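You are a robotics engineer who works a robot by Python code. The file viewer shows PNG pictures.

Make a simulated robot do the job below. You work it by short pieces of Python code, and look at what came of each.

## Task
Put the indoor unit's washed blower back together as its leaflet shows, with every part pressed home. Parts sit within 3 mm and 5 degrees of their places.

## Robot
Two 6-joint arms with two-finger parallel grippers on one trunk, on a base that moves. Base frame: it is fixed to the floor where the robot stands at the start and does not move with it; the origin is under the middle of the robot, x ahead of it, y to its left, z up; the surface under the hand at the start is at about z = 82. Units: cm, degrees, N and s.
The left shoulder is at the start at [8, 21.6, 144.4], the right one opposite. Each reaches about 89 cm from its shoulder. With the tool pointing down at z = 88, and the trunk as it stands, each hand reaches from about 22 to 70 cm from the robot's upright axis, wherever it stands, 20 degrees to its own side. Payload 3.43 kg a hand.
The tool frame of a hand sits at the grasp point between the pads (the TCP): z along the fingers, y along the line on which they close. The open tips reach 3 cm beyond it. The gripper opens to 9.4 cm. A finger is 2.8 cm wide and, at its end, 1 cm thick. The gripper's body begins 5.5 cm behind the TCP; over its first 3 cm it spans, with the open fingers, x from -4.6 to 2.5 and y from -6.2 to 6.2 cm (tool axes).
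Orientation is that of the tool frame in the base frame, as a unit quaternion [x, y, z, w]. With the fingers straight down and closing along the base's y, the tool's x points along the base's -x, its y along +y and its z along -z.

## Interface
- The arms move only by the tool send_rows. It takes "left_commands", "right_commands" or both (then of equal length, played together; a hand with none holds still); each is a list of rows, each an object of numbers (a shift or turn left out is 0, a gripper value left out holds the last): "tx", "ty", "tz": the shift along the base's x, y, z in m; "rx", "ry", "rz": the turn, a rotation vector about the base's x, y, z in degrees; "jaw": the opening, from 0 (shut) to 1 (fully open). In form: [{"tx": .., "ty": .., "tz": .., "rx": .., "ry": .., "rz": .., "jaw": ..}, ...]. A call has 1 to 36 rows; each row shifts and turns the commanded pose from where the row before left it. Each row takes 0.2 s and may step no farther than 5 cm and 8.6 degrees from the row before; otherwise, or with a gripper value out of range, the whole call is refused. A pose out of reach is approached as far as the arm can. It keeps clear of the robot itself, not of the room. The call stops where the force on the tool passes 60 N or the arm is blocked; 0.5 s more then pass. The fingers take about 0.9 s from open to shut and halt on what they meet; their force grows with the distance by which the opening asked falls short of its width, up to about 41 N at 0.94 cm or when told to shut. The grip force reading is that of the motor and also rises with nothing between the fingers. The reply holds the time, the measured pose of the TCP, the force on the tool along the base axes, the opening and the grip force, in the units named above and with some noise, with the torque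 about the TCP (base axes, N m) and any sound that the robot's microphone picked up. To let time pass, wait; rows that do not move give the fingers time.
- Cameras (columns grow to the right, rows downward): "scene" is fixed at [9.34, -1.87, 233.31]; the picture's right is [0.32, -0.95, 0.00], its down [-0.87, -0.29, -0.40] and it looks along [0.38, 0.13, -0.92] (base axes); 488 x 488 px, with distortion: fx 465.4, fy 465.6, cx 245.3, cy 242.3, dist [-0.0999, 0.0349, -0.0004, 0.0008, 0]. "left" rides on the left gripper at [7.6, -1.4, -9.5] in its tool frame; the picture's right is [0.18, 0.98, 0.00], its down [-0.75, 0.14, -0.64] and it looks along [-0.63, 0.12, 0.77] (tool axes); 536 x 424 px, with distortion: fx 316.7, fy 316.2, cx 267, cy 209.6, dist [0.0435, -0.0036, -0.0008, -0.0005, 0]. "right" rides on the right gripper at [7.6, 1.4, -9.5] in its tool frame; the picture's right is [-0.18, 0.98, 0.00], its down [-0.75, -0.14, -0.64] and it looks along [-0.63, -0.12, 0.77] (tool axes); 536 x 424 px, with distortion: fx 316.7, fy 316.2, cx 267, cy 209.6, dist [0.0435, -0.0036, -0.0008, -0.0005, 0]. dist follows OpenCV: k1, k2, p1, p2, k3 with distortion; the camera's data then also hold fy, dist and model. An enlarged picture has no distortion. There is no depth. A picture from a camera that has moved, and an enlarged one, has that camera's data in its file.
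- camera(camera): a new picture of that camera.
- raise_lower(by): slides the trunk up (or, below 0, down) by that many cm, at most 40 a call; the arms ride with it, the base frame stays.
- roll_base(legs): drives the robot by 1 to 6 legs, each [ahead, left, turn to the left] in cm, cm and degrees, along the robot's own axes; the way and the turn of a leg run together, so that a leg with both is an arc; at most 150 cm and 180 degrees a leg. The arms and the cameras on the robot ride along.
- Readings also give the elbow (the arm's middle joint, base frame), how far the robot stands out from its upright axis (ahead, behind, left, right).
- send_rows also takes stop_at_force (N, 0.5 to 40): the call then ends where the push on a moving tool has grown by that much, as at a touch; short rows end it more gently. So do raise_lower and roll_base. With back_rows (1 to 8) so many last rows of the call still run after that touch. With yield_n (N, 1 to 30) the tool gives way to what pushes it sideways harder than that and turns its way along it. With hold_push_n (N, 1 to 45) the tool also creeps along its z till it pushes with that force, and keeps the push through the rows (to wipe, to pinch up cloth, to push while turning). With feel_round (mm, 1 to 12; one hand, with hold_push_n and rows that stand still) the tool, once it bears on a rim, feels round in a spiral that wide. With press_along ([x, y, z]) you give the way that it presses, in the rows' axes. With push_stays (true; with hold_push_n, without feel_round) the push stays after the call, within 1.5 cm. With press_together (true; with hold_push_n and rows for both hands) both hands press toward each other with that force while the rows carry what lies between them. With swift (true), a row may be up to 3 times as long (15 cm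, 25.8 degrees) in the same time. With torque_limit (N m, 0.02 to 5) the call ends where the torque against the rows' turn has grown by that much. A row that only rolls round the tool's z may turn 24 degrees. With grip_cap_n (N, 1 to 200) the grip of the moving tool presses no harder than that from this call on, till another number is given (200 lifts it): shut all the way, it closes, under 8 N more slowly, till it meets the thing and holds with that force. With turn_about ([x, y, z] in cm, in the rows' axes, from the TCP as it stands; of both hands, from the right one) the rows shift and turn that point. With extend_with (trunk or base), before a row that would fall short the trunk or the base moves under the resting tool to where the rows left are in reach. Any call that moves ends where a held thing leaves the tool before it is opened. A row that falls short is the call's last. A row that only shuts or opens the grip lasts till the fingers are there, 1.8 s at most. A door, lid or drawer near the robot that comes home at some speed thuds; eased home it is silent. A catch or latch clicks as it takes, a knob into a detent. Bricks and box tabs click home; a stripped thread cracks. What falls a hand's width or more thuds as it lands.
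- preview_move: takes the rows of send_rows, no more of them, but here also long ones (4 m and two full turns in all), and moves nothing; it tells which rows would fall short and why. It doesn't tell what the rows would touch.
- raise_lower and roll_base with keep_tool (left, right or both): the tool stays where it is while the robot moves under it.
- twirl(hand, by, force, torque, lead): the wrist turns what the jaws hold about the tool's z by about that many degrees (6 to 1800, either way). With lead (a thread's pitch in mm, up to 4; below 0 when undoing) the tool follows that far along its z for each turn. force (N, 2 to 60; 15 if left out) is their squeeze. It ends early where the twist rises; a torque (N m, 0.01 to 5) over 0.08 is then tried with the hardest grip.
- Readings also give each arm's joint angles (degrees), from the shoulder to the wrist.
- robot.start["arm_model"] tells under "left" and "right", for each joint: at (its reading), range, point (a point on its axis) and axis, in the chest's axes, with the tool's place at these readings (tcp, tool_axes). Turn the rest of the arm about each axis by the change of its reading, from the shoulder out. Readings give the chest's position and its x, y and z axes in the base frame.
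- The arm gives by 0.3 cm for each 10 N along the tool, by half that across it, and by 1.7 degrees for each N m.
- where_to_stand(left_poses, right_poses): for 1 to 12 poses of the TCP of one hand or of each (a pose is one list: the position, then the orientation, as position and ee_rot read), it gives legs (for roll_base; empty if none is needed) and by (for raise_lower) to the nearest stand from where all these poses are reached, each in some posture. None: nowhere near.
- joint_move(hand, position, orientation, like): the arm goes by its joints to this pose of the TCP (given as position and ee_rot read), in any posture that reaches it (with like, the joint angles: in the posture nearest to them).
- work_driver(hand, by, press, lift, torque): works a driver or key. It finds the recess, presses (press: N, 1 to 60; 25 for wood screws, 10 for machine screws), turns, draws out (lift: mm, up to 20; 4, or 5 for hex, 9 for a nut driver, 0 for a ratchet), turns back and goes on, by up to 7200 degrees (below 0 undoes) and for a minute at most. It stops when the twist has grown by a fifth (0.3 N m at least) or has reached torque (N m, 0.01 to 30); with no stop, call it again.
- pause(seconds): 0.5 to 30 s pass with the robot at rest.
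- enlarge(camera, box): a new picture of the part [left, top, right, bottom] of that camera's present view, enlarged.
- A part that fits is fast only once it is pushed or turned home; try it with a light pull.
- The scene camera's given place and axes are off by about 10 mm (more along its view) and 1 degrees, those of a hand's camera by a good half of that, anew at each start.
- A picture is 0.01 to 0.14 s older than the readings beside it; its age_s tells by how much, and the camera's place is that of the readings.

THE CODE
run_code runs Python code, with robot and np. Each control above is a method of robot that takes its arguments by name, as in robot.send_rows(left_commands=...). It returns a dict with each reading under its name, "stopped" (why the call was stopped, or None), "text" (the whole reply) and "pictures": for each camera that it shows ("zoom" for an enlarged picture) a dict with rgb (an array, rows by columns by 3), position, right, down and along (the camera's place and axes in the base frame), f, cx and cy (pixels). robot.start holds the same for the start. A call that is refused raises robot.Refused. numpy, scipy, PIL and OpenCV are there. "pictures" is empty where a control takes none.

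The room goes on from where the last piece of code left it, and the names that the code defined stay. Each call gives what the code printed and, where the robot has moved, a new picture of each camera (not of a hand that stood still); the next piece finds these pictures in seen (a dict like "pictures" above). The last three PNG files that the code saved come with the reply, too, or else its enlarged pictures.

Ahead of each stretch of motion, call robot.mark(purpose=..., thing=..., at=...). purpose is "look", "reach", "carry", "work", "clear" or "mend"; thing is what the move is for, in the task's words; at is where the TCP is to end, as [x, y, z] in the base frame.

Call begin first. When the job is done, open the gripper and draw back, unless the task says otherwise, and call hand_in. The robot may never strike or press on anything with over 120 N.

Request:
begin()

```text
The code runs in /workdir/runs/start0.
time: 0.0
left_position: [47.69, 41.26, 99.85]
left_ee_rot: [0.0, 1.0, 0.0, 0.001]
left_force: [0.3, -0.4, -0.9]
left_moment: [-0.02, -0.01, -0.03]
left_width: 9.39
left_gripper_force: 0.0
left_joint angles: [26.4, 16.6, 0.0, 97.9, 0.0, -114.5, -26.4]
left_elbow: [20.39, 28.03, 110.67]
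right_position: [60.83, -5.93, 105.94]
right_ee_rot: [0.0, 1.0, 0.0, 0.0]
right_force: [1.2, -0.2, 0.2]
right_moment: [0.04, 0.01, 0.03]
right_width: 9.41
right_gripper_force: 0.1
right_joint angles: [-16.6, 36.3, 0.0, 76.9, 0.0, -113.2, 16.6]
right_elbow: [31.49, -14.74, 117.59]
trunk travel left (down, up): [-77.5, 6.5]
robot x, y, heading: [-0.03, -0.38, -0.0]
stands out: [65.7, 33.2, 47.5, 30.4]
chest position: [0.07, -0.02, 144.41]
chest axes: [[1.0, 0.0, -0.0003], [0.0, 1.0, -0.0001], [0.0003, 0.0001, 1.0]]
at 0 s; pictures: scene, right, left
```

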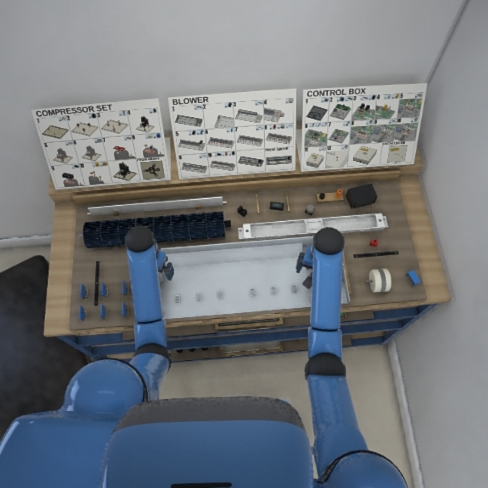

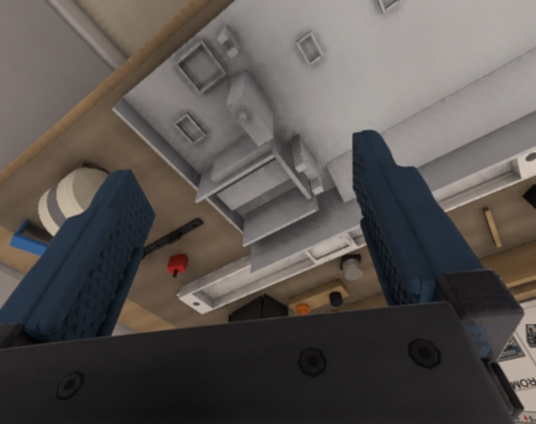

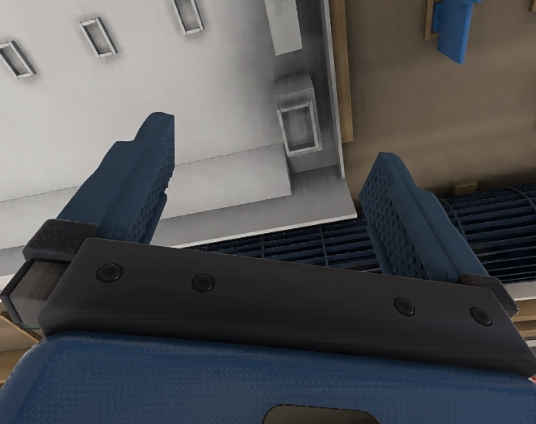

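```python
from PIL import Image
import cv2
def save(p,name):
    Image.fromarray(np.asarray(p['rgb']).astype(np.uint8)).save(name)
r=robot.enlarge(camera="scene",box=[165,85,300,180])
z=r['pictures']['zoom']; print({k:(v if k!='rgb' else v.shape) for k,v in z.items()})
save(z,'a.png')
print(robot.start.keys())
print(robot.start['arm_model'])
print({k:v for k,v in robot.start['pictures']['scene'].items() if k!='rgb'})
```

```text
{'position': array([  9.34,  -1.87, 233.31]), 'right': array([ 0.3205, -0.9473,  0.    ]), 'down': array([-0.8673, -0.2934, -0.4021]), 'along': array([ 0.3809,  0.1289, -0.9156]), 'f': 1660.4, 'cx': 290.6, 'cy': 639.5, 'age_s': 0.098, 'rgb': (488, 488, 3)}
dict_keys(['stopped', 'text', 'time', 'left_position', 'left_ee_rot', 'left_force', 'left_moment', 'left_width', 'left_gripper_force', 'left_joint angles', 'left_elbow', 'right_position', 'right_ee_rot', 'right_force', 'right_moment', 'right_width', 'right_gripper_force', 'right_joint angles', 'right_elbow', 'trunk travel left (down, up)', 'robot x, y, heading', 'stands out', 'chest position', 'chest axes', 'pictures', 'arm_model'])
{'left': {'at': [26.45, 16.62, 0.0, 97.9, 0.0, -114.51, -26.44], 'range': [[-107.0, 107.0], [-66.0, 124.0], [0.0, 0.0], [2.0, 147.0], [-164.0, 164.0], [-115.0, 115.0], [-172.0, 172.0]], 'point': [[7.96, 21.55, 10.21], [7.96, 21.55, 0.02], [10.75, 22.94, -10.39], [20.43, 27.75, -33.64], [30.08, 32.55, -32.79], [47.67, 41.3, -23.83], [47.67, 41.3, -30.83]], 'axis': [[-0.0003, -0.0001, 1.0], [0.4453, -0.8954, 0.0], [0.0, 0.0, 0.0], [0.4453, -0.8954, 0.0], [-0.8145, -0.4052, -0.4152], [0.4454, -0.8953, 0.0], [-0.0003, -0.0002, 1.0]], 'slides': [False, False, False, False, False, False, False], 'tcp': [47.68, 41.3, -44.33], 'tool_axes': [[-1.0, -0.0001, -0.0003], [-0.0001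, 1.0, 0.0002], [0.0003, 0.0002, -1.0]]}, 'right': {'at': [-16.58, 36.29, 0.0, 76.92, 0.0, -113.2, 16.58], 'range': [[-107.0, 107.0], [-66.0, 124.0], [0.0, 0.0], [2.0, 147.0], [-164.0, 164.0], [-115.0, 115.0], [-172.0, 172.0]], 'point': [[7.96, -21.58, 10.21], [7.96, -21.57, 0.02], [14.13, -19.74, -8.74], [31.39, -14.6, -27.0], [41.73, -11.52, -26.39], [60.75, -5.86, -17.88], [60.76, -5.86, -24.88]], 'axis': [[0.0003, 0.0001, -1.0], [0.2854, -0.9584, 0.0], [0.0, 0.0, 0.0], [0.2854, -0.9584, 0.0], [0.8808, 0.2623, 0.3943], [0.2854, -0.9584, 0.0], [0.0003, 0.0001, -1.0]], 'slides': [False, False, False, False, False, False, False], 'tcp': [60.76, -5.85, -38.38], 'tool_axes': [[-1.0, 0.0001, -0.0003], [0.0001, 1.0, 0.0001], [0.0003, 0.0001, -1.0]]}}
{'position': array([  9.34,  -1.87, 233.31]), 'right': array([ 0.3205, -0.9473,  0.    ]), 'down': array([-0.8673, -0.2934, -0.4021]), 'along': array([ 0.3809,  0.1289, -0.9156]), 'f': 465.4, 'cx': 245.3, 'cy': 242.3, 'fy': 465.6, 'dist': array([-0.0999,  0.0349, -0.0004,  0.0008,  0.    ]), 'model': 'radial', 'age_s': 0.098}
at 0 s; pictures: a.png
```

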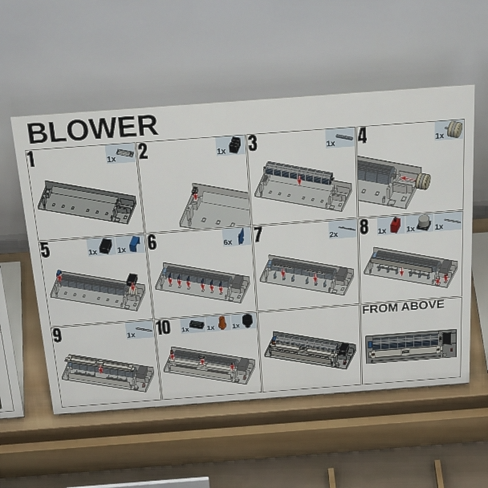

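```python
def zoom(cam,box,name=None,scale=2):
    r=robot.enlarge(camera=cam,box=box); z=r['pictures']['zoom']
    if name:
        im=Image.fromarray(np.asarray(z['rgb']).astype(np.uint8))
        im=im.resize((int(im.width*scale),int(im.height*scale)),Image.LANCZOS); im.save(name)
    return z
z=zoom('scene',[168,110,238,180],'a.png',2.5)
z=zoom('scene',[228,105,298,175],'b.png',2.5)
```

```text
at 0 s; pictures: a.png, b.png
```

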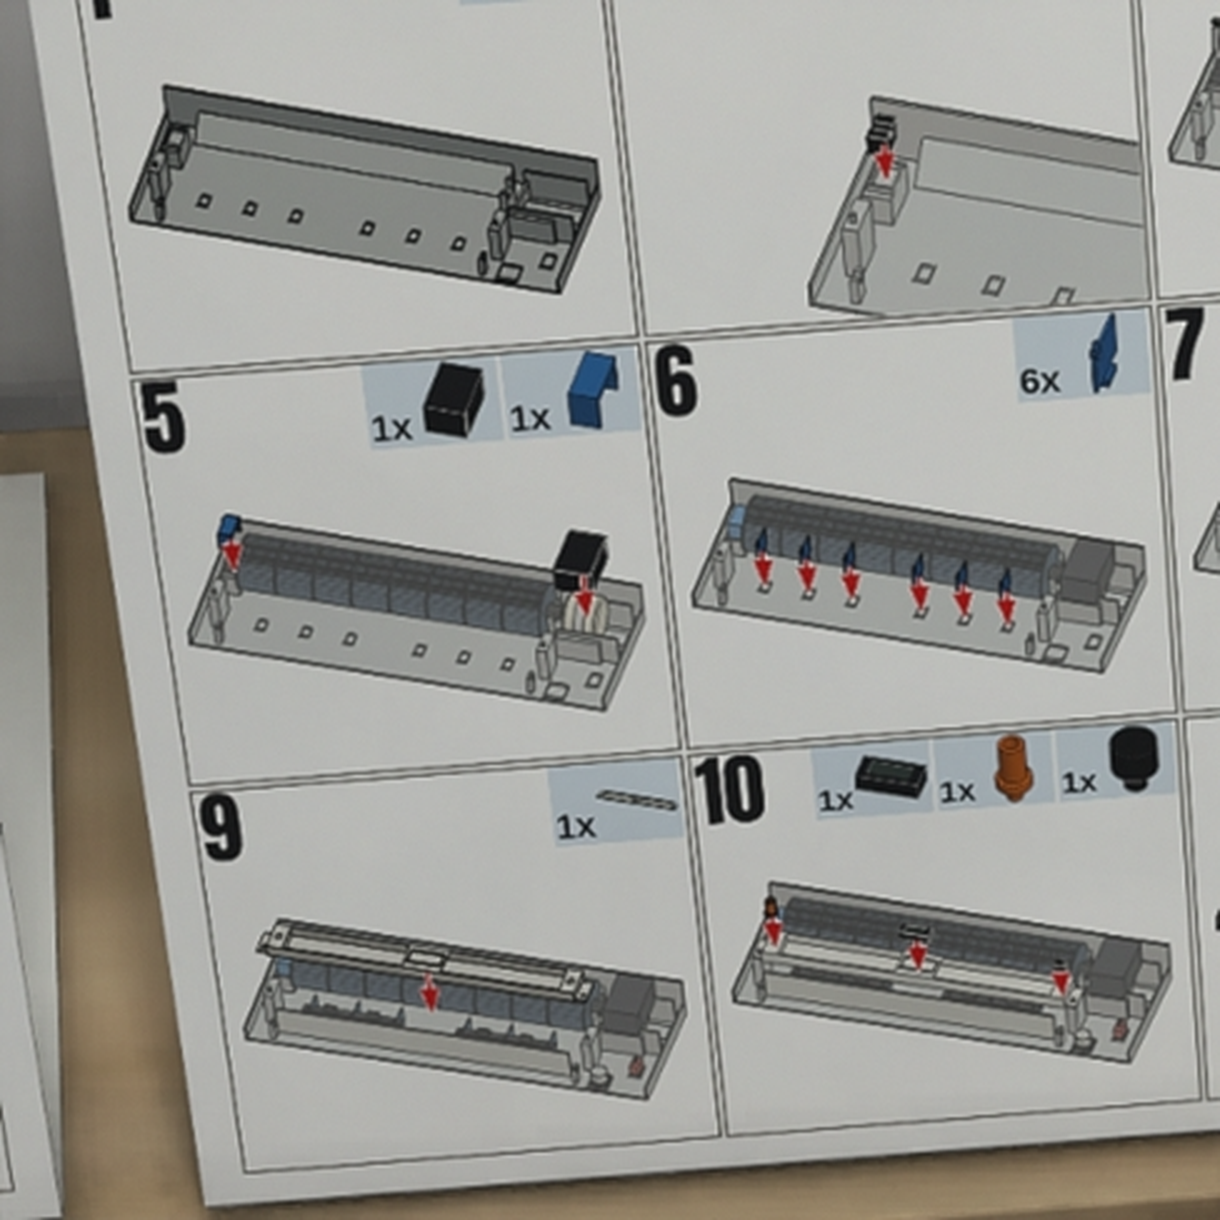

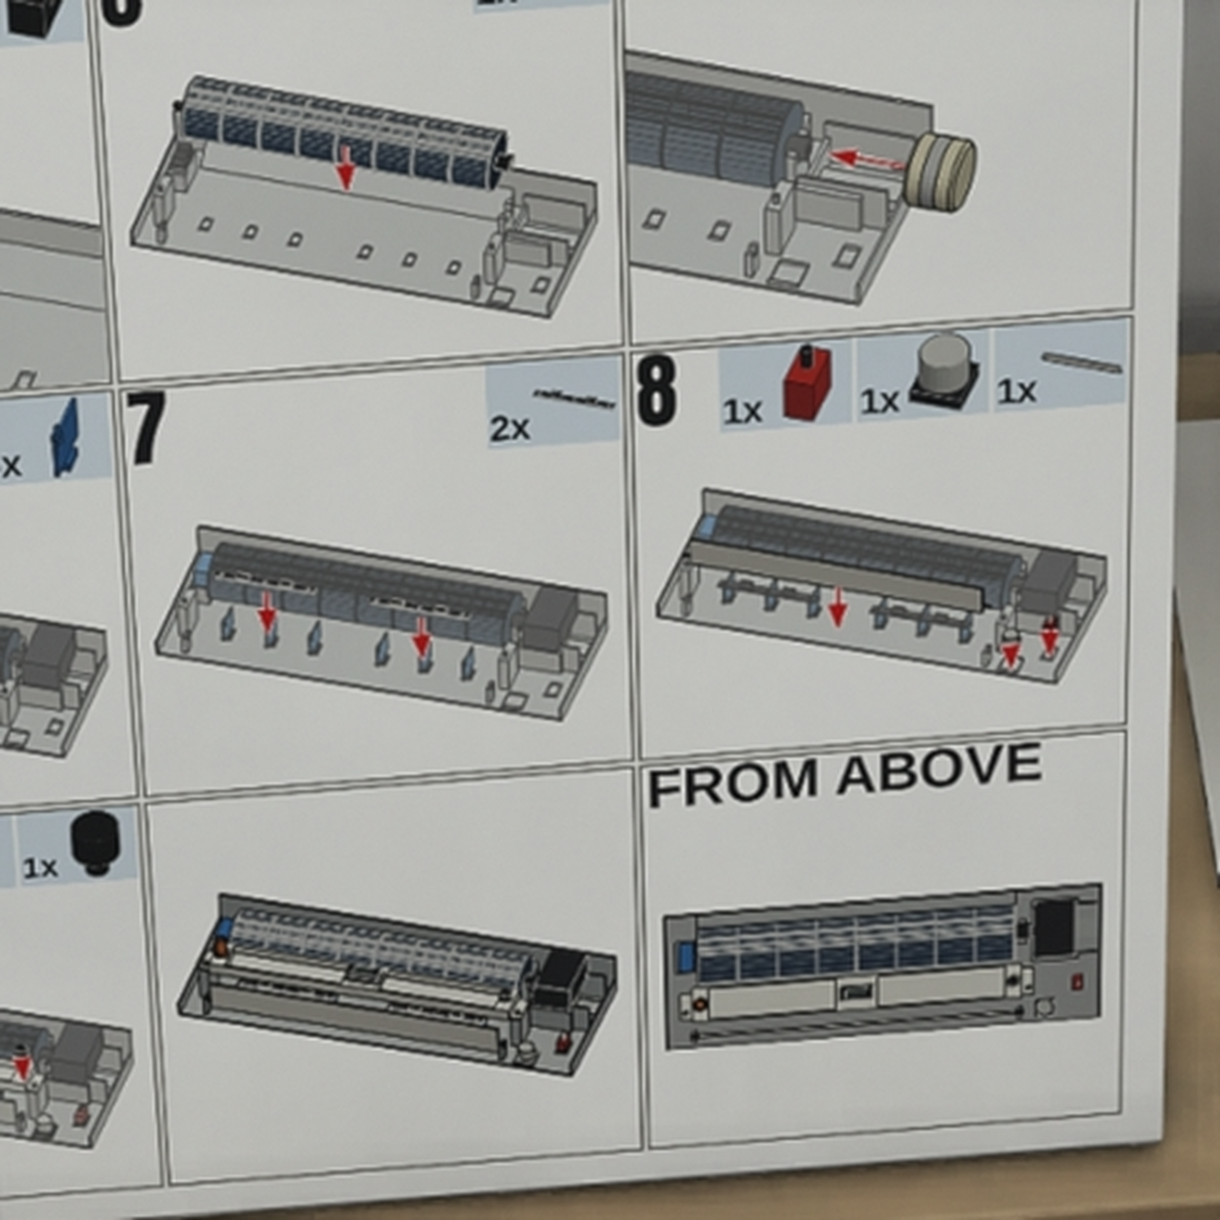

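```python
z=zoom('scene',[170,92,240,162],'a.png',2.5)
z=zoom('scene',[228,88,298,158],'b.png',2.5)
z=zoom('scene',[40,170,260,350],'c.png',2.5)
```

```text
at 0 s; pictures: a.png, b.png, c.png
```

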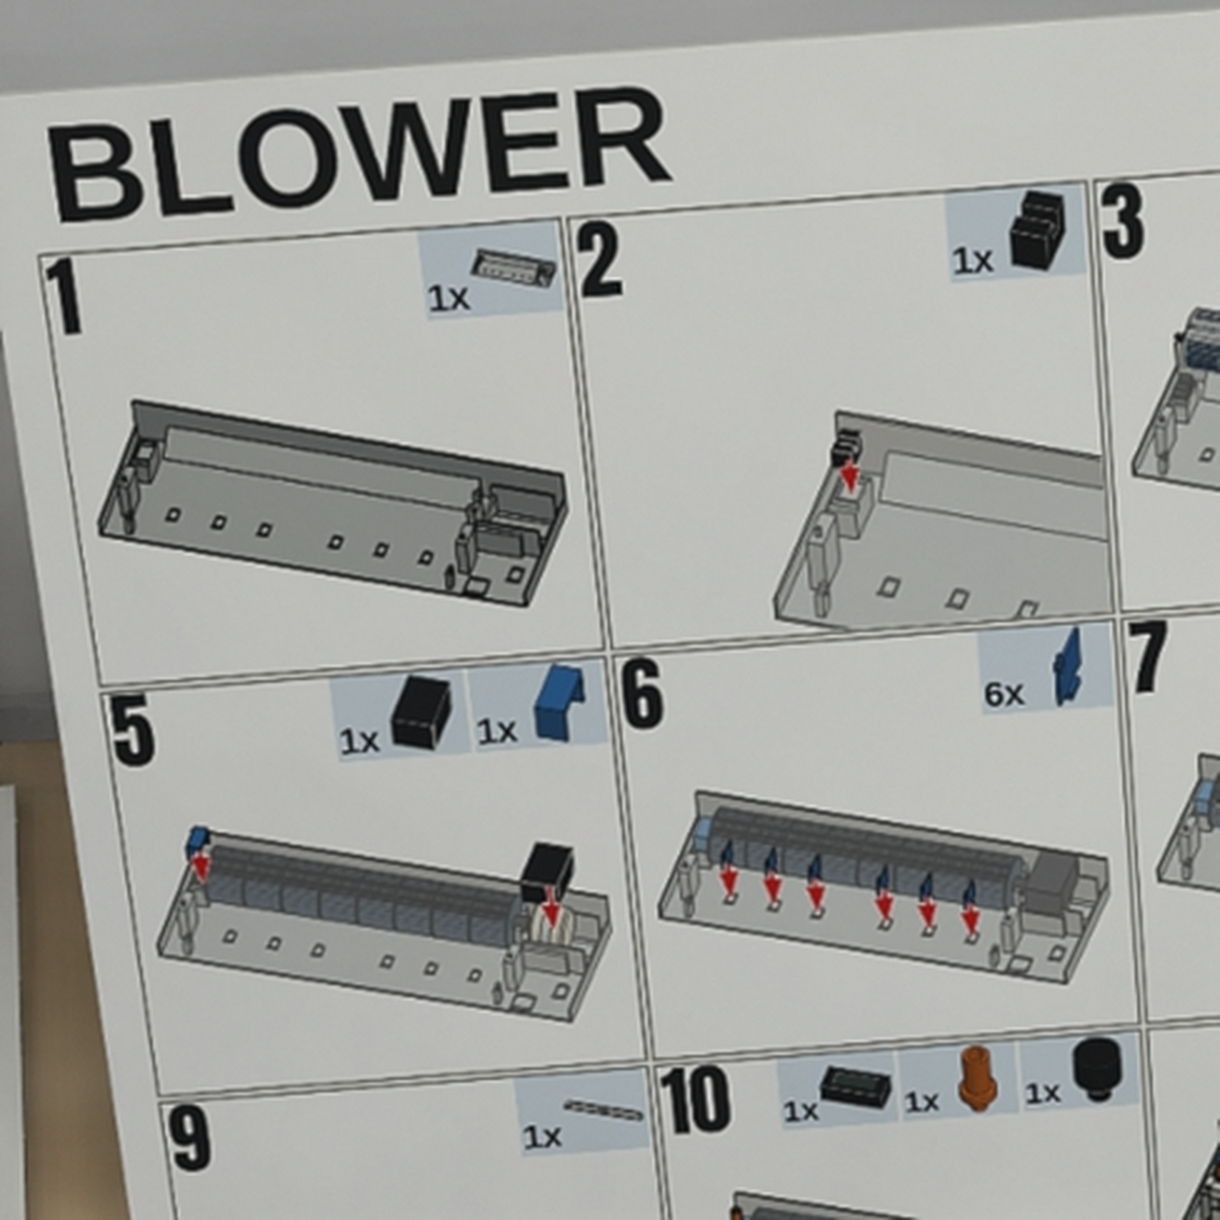

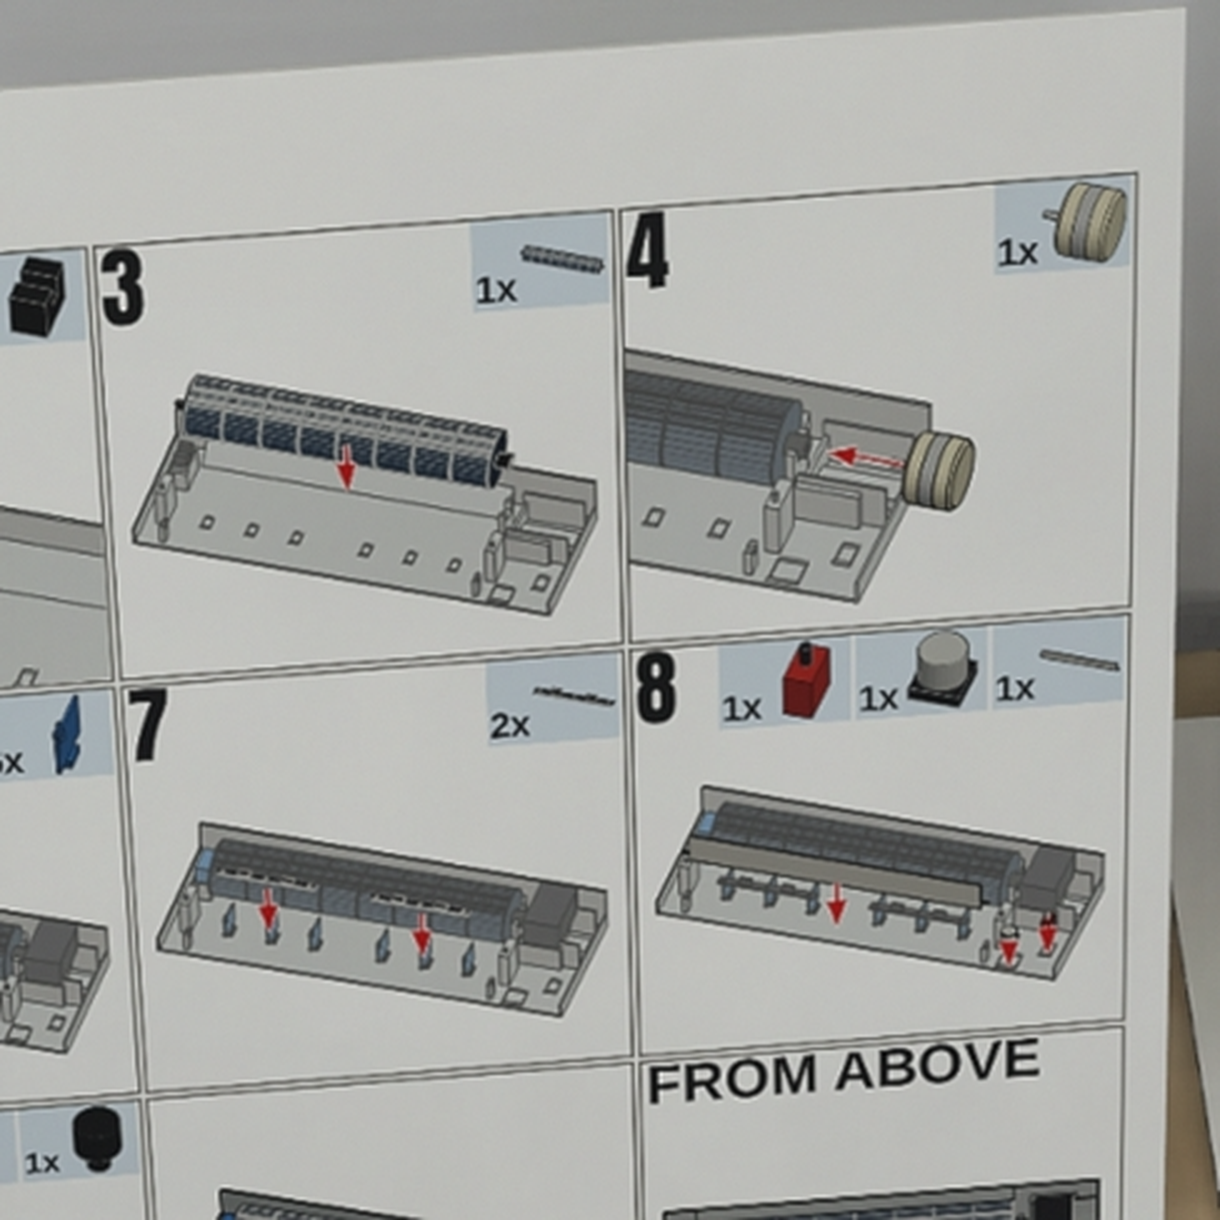

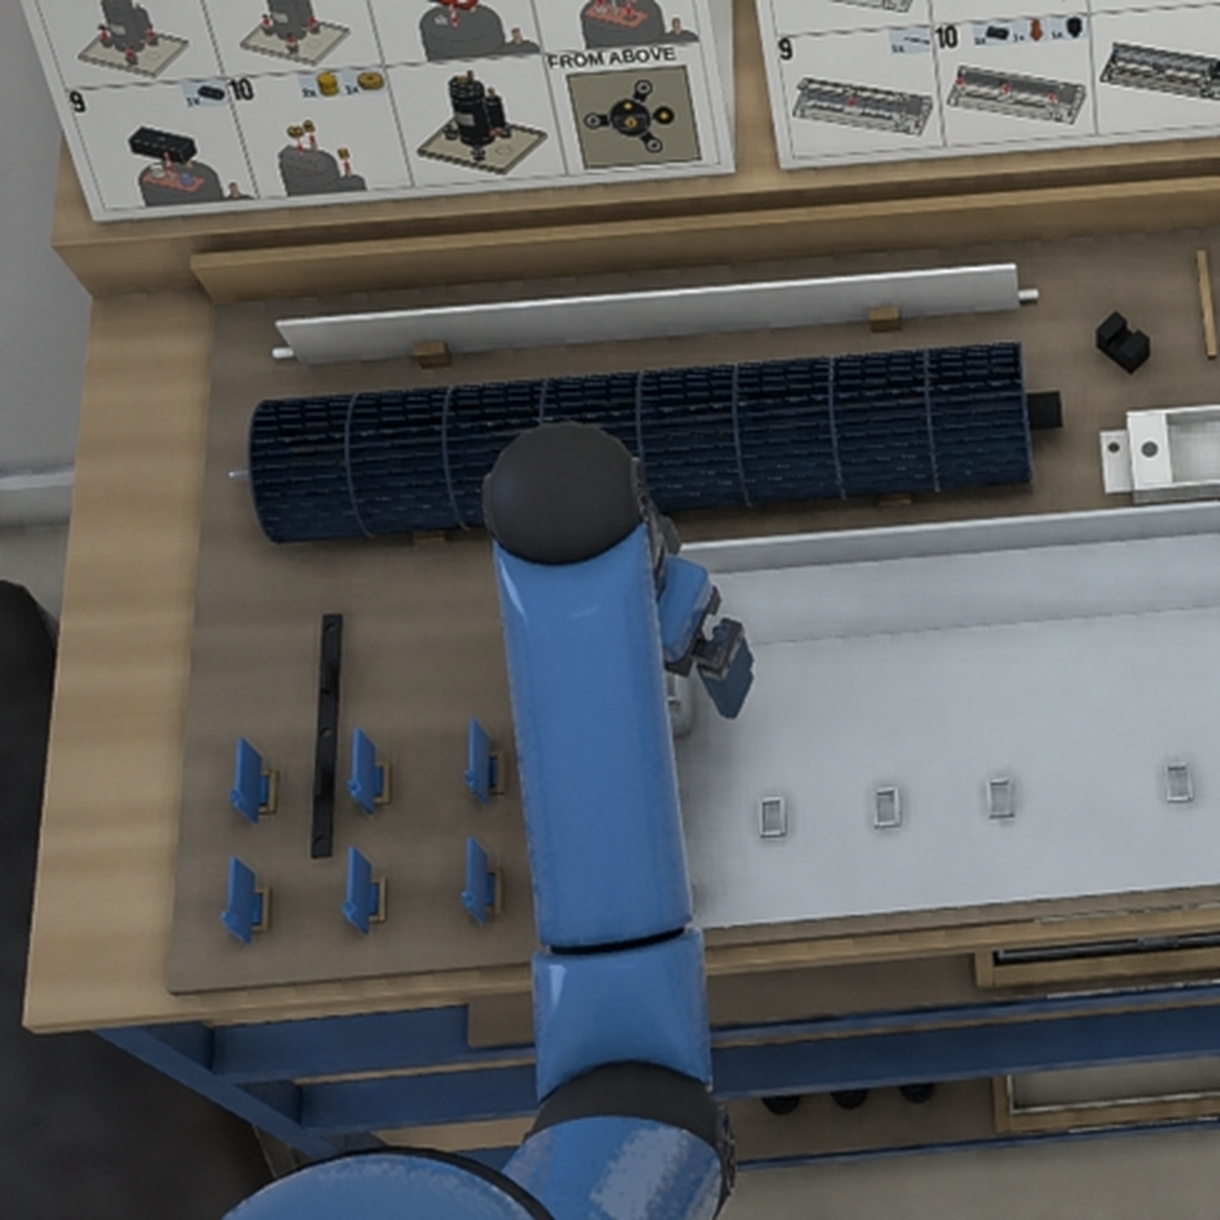

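```python
z=zoom('scene',[225,160,445,340],'a.png',2.5)
z=zoom('scene',[225,170,315,260],'b.png',2.5)
z=zoom('scene',[305,170,395,260],'c.png',2.5)
```

```text
at 0 s; pictures: a.png, b.png, c.png
```

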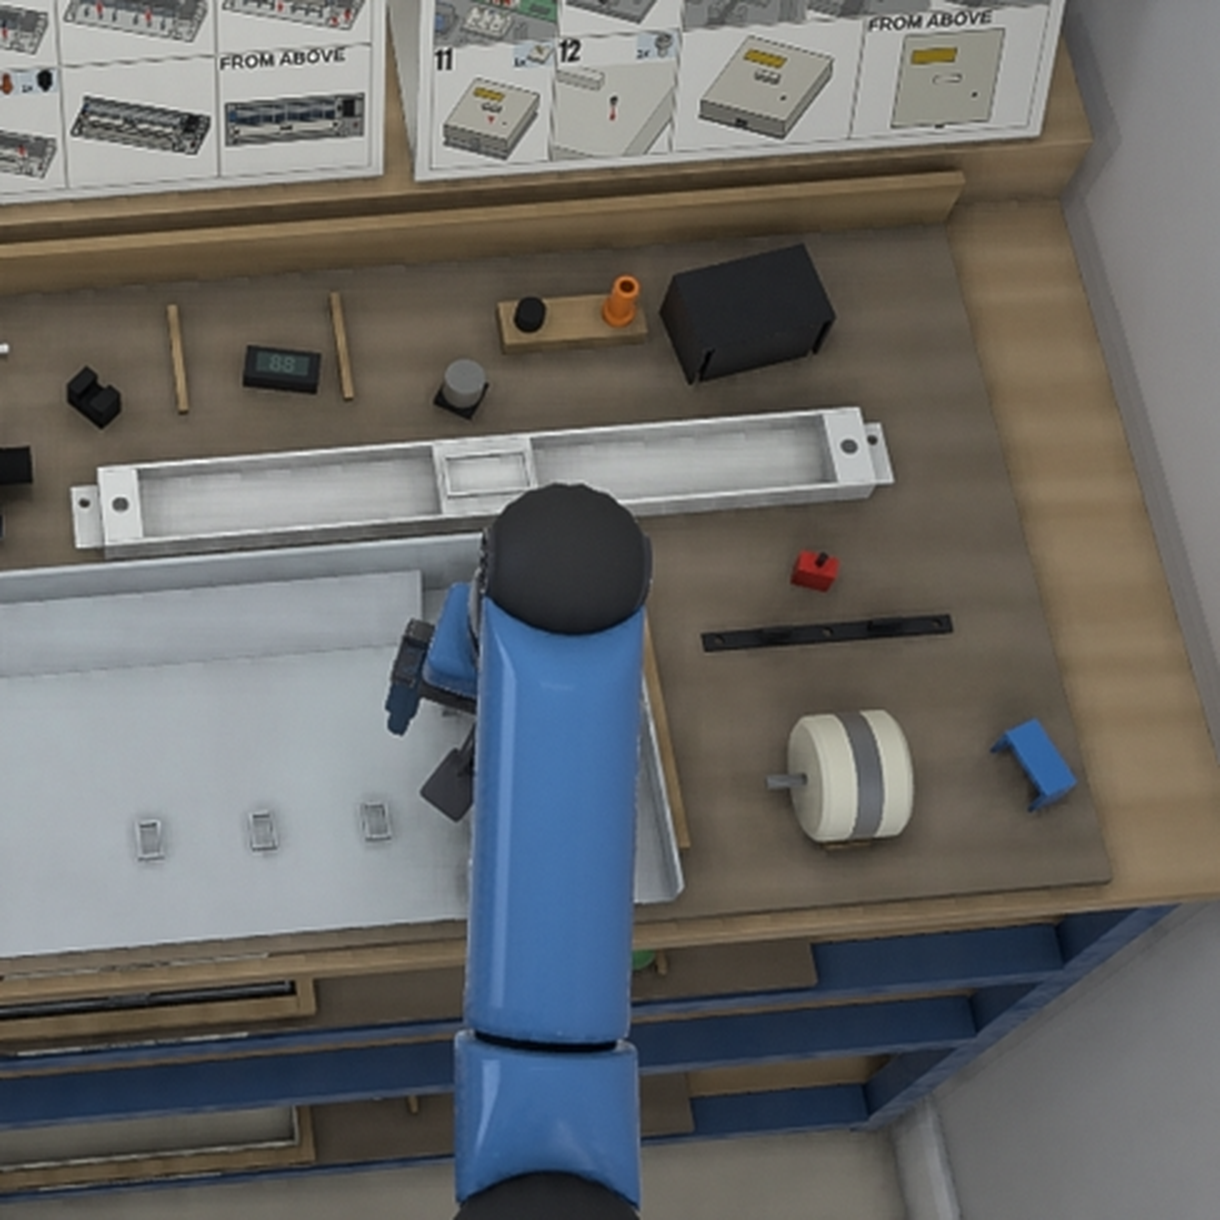

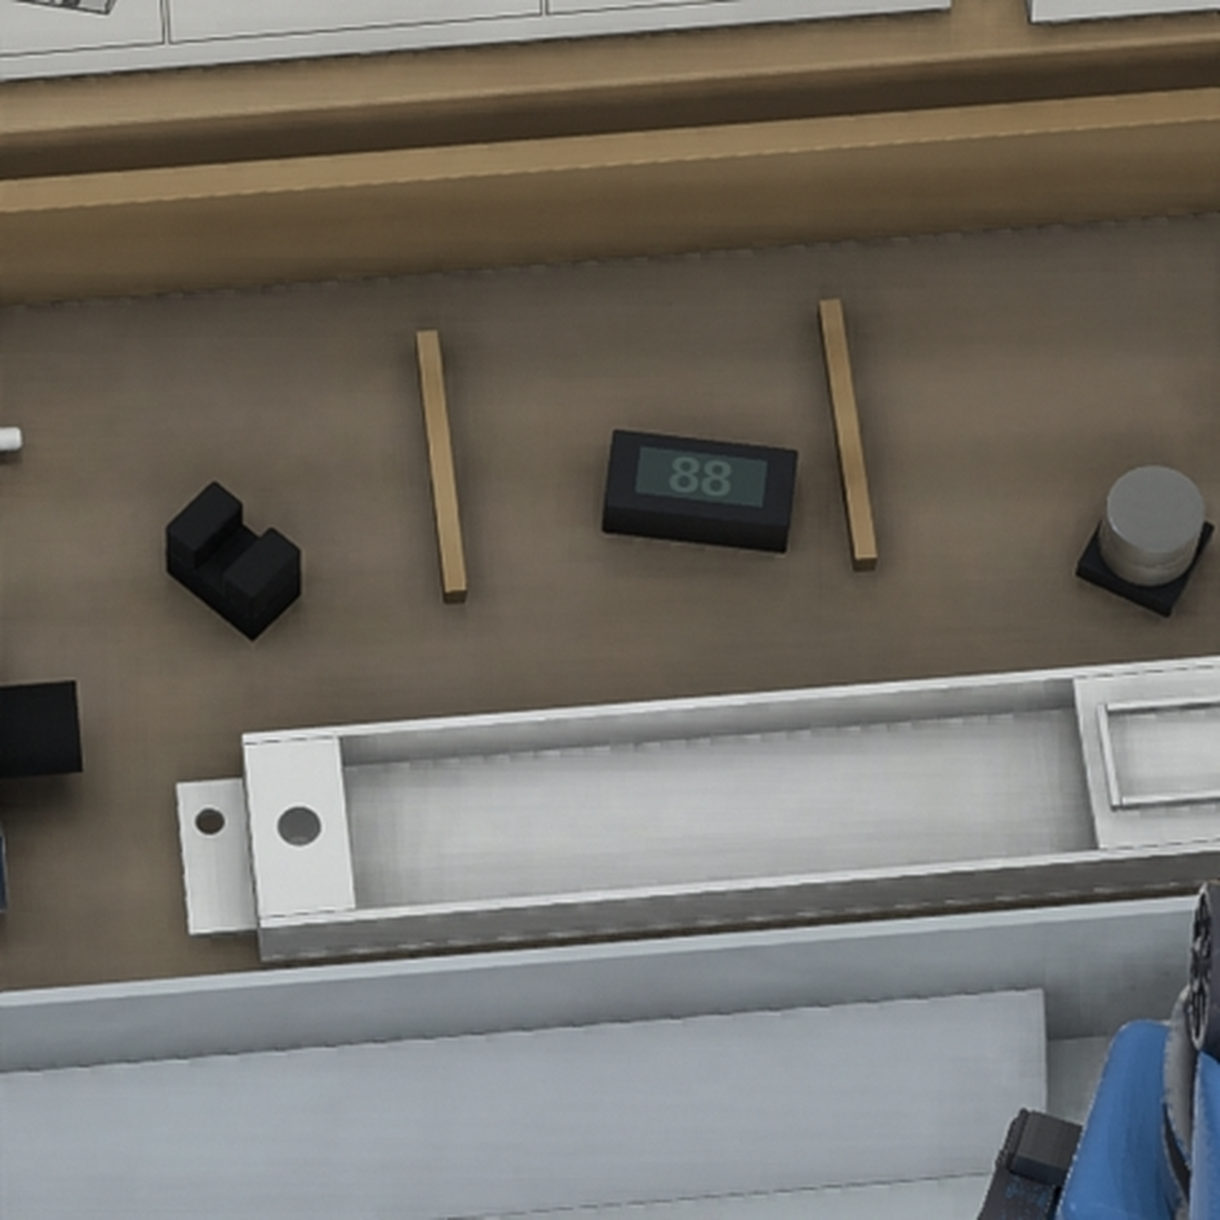

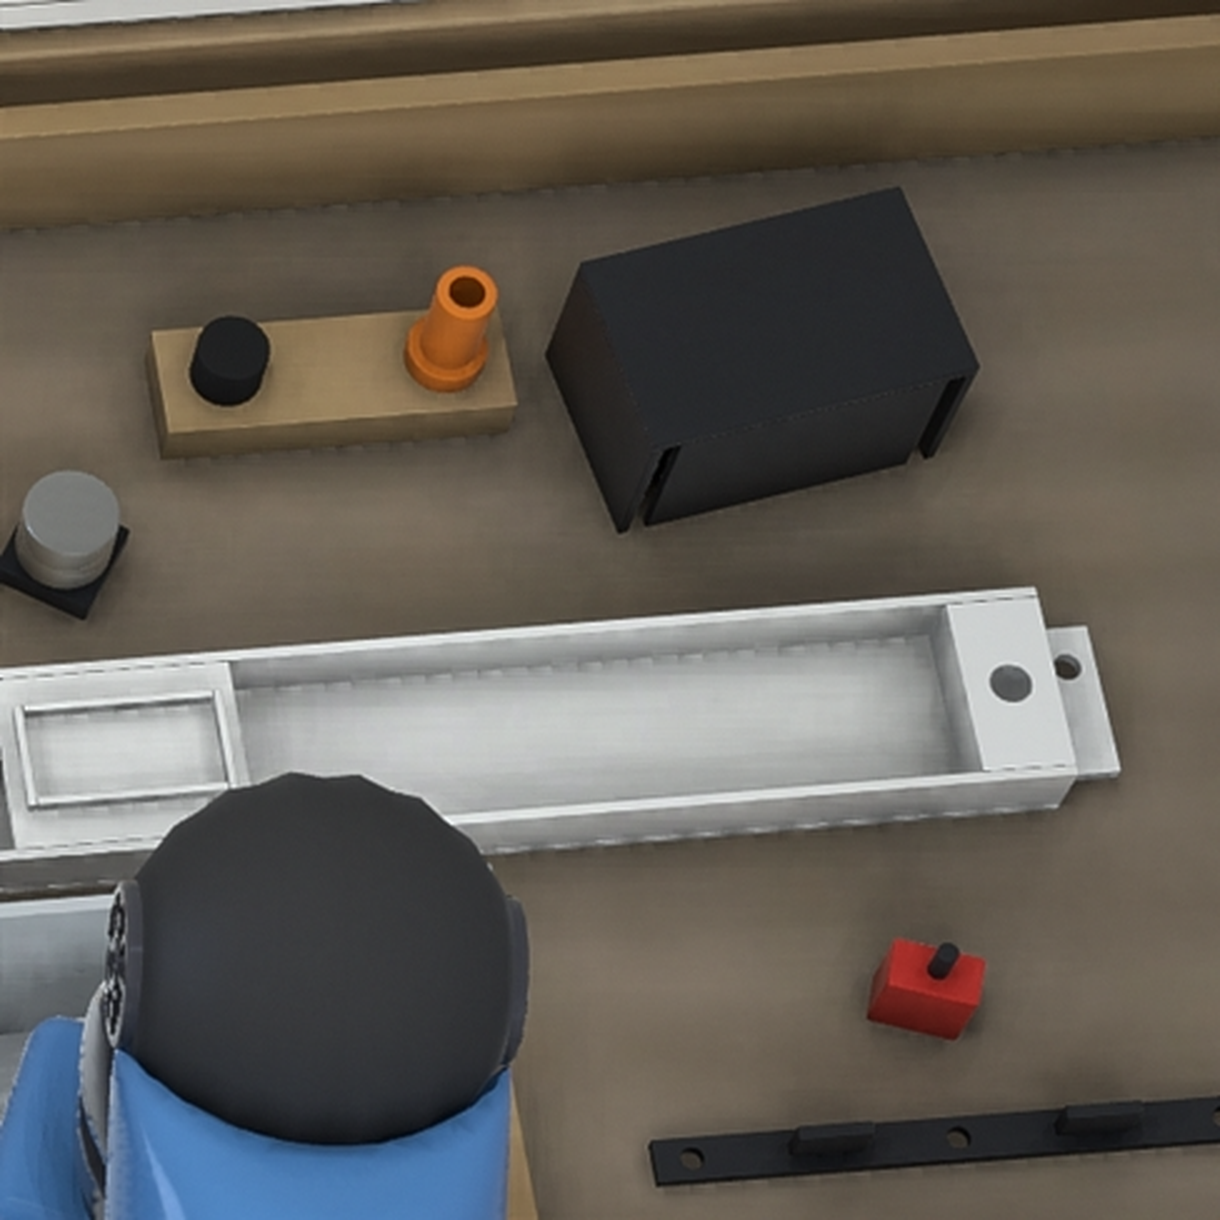

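```python
def zavg(cam,box,n=6):
    acc=None
    for i in range(n):
        z=robot.enlarge(camera=cam,box=box)['pictures']['zoom']
        a=np.asarray(z['rgb']).astype(float)
        acc=a if acc is None else acc+a
    z=dict(z); z['rgb']=acc/n
    return z
def show(z,name,crop=None,scale=2.5,gamma=1.0,gain=1.0):
    a=np.asarray(z['rgb']).astype(float)
    if crop: a=a[crop[1]:crop[3],crop[0]:crop[2]]
    a=np.clip(255*(gain*a/255)**gamma,0,255)
    im=Image.fromarray(a.astype(np.uint8))
    im=im.resize((int(im.width*scale),int(im.height*scale)),Image.BICUBIC); im.save(name)
z=zavg('scene',[263,143,297,177]); show(z,'a.png',gamma=0.8)
z=zavg('scene',[234,143,268,177]); show(z,'b.png',gamma=0.8)
z=zavg('scene',[262,120,296,154]); show(z,'c.png',gamma=0.8)
print(z['f'])
```

```text
6571.9
at 0 s; pictures: a.png, b.png, c.png
```

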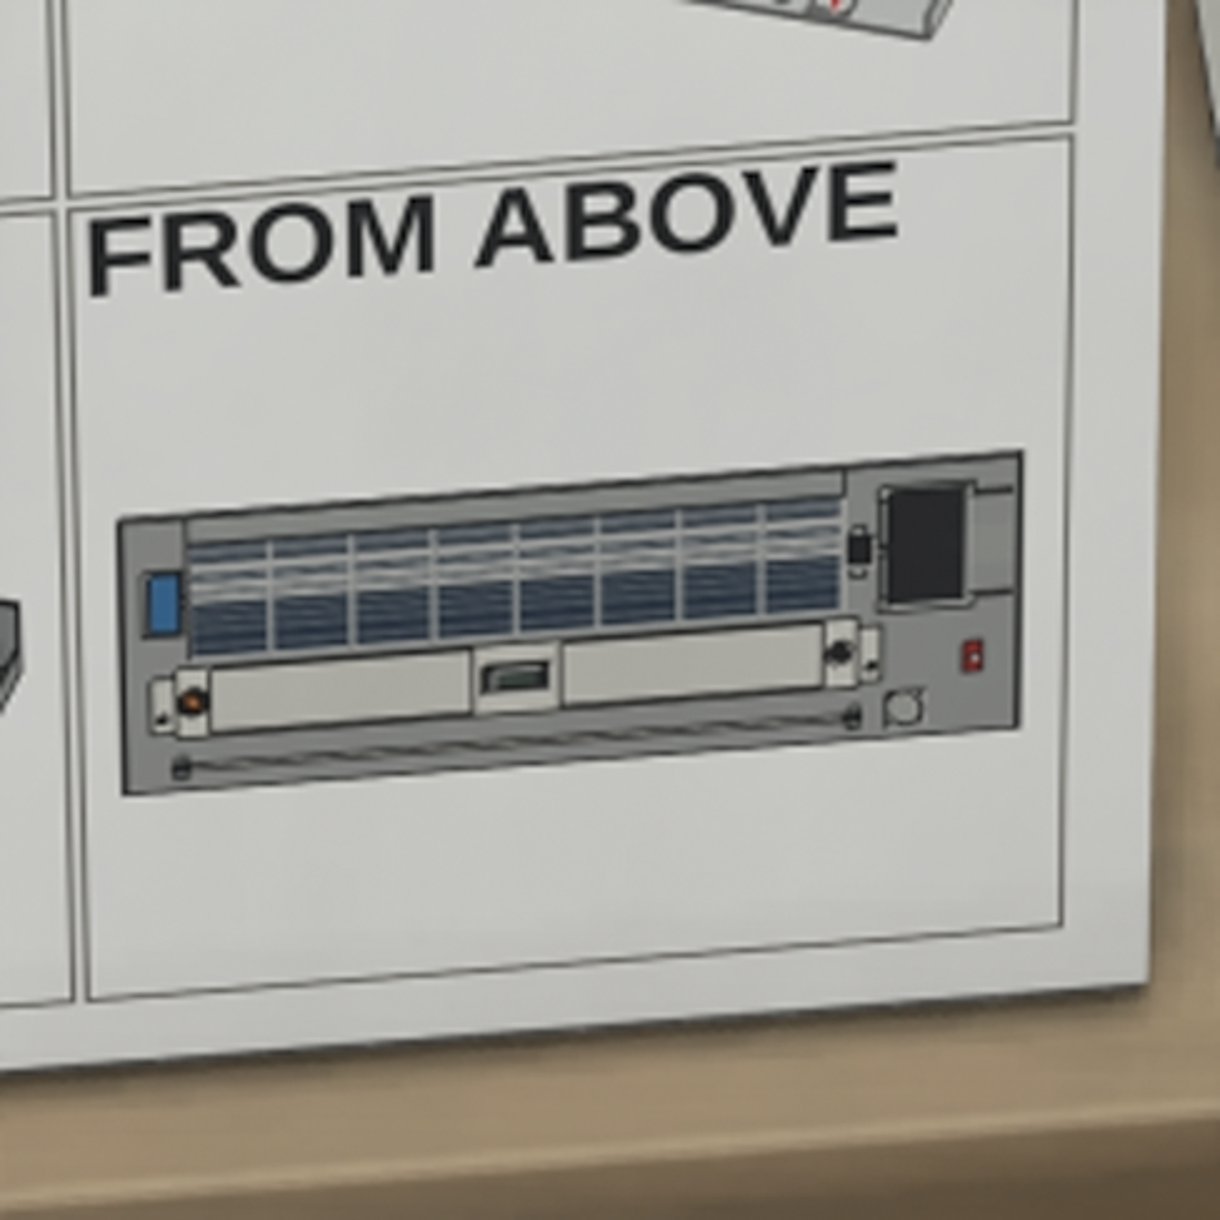

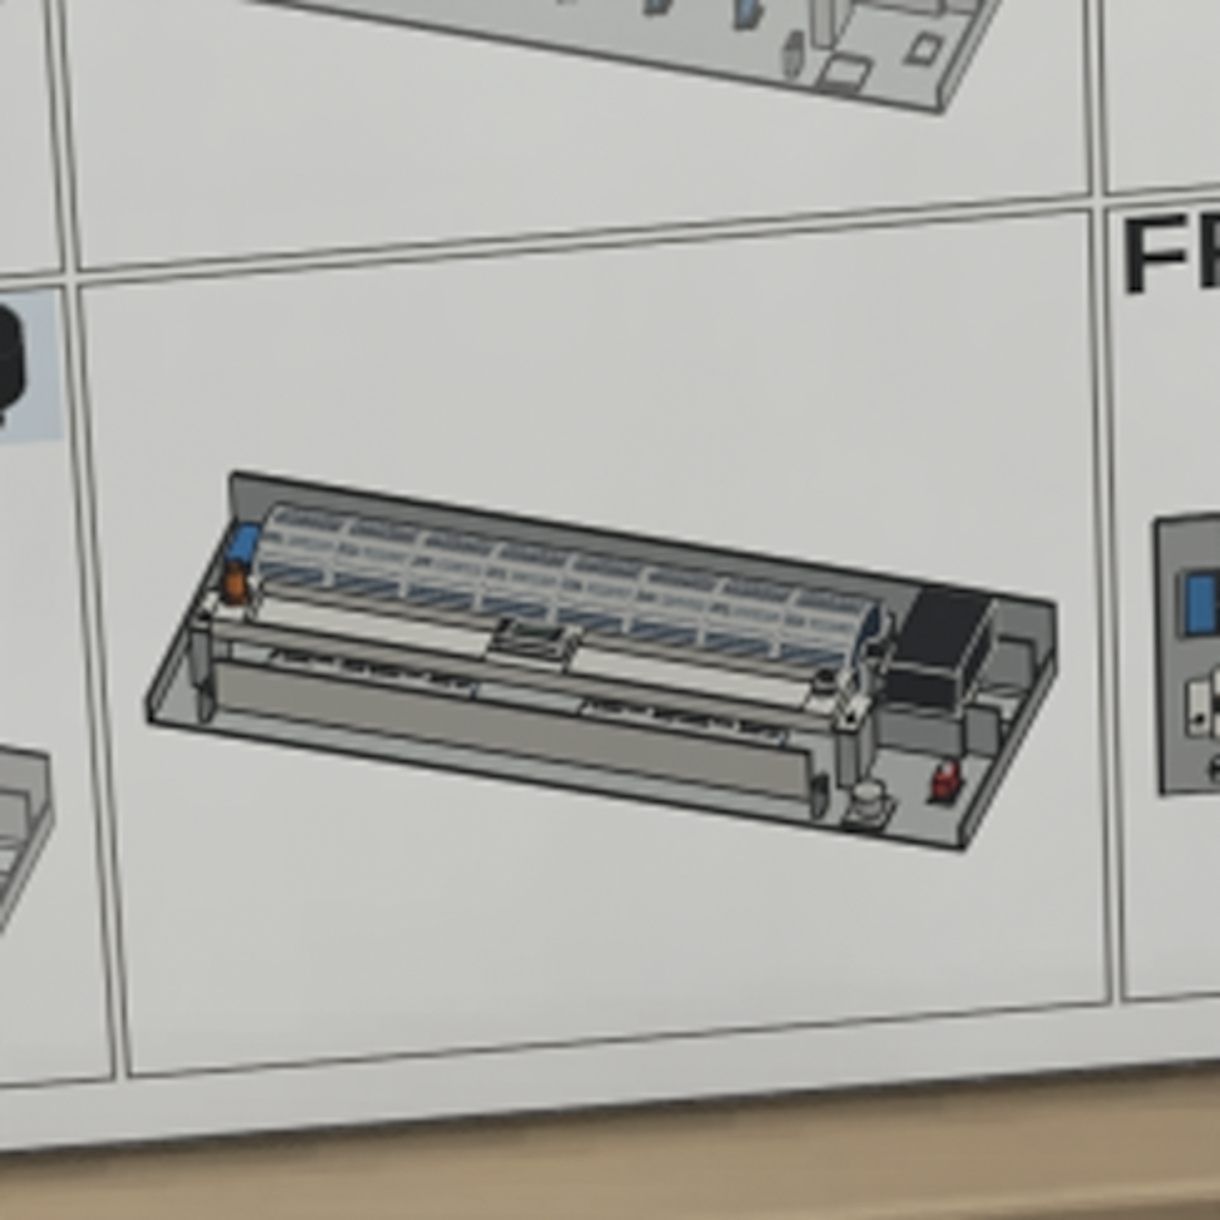

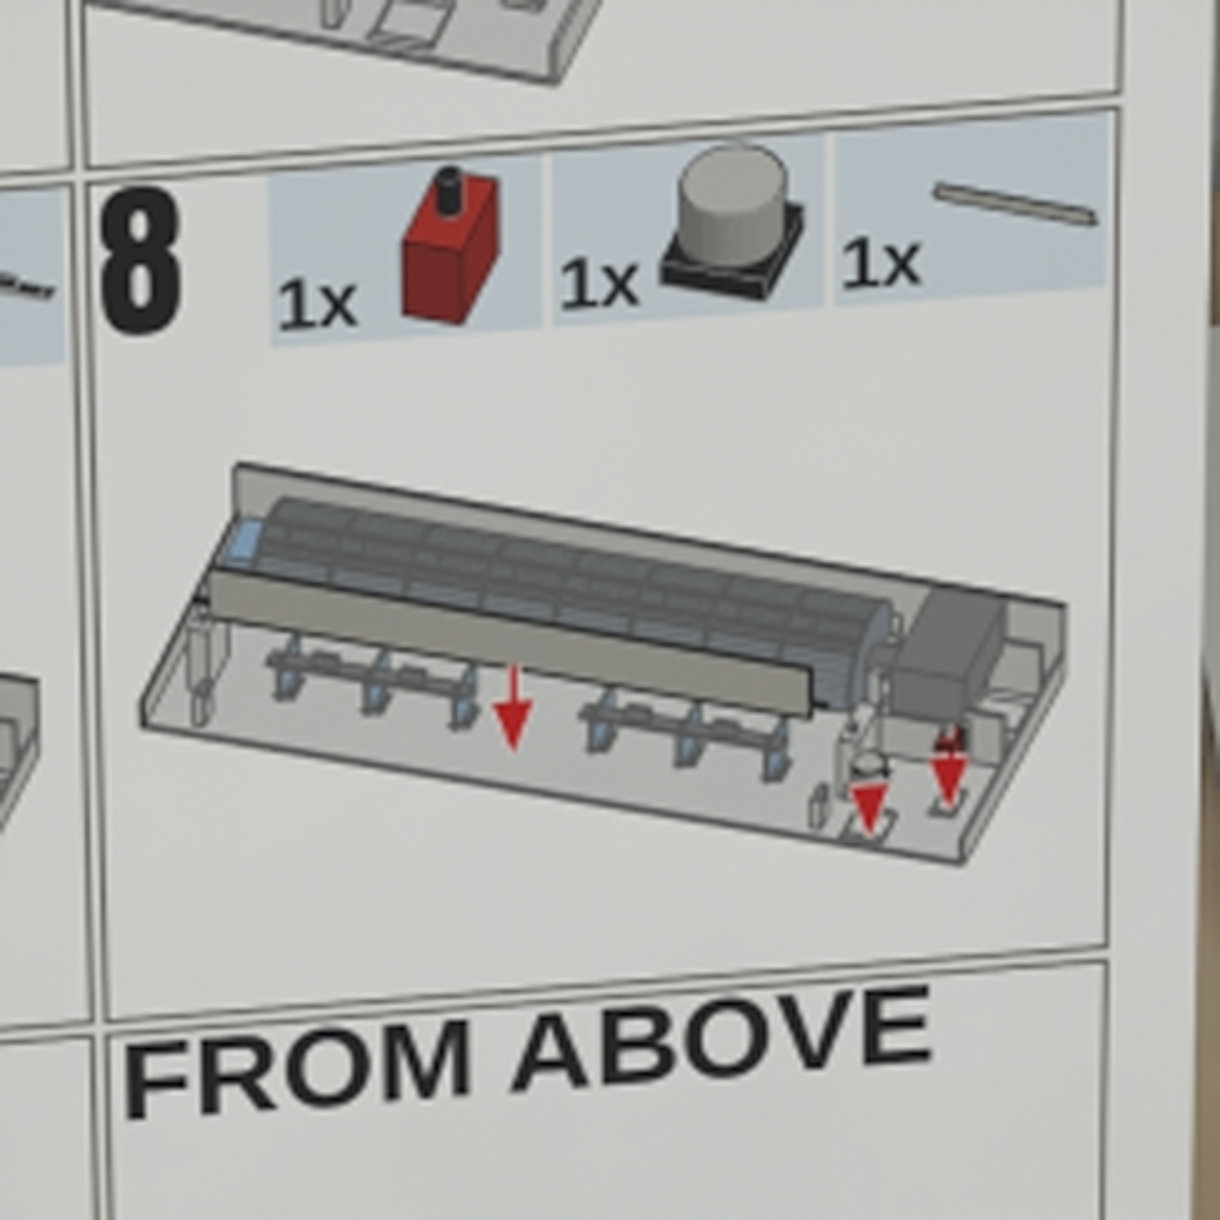

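```python
z=zavg('scene',[170,103,204,137]); show(z,'a.png',gamma=0.8)
z=zavg('scene',[202,102,236,136]); show(z,'b.png',gamma=0.8)
z=zavg('scene',[262,97,296,131]); show(z,'c.png',gamma=0.8)
```

```text
at 0 s; pictures: a.png, b.png, c.png
```

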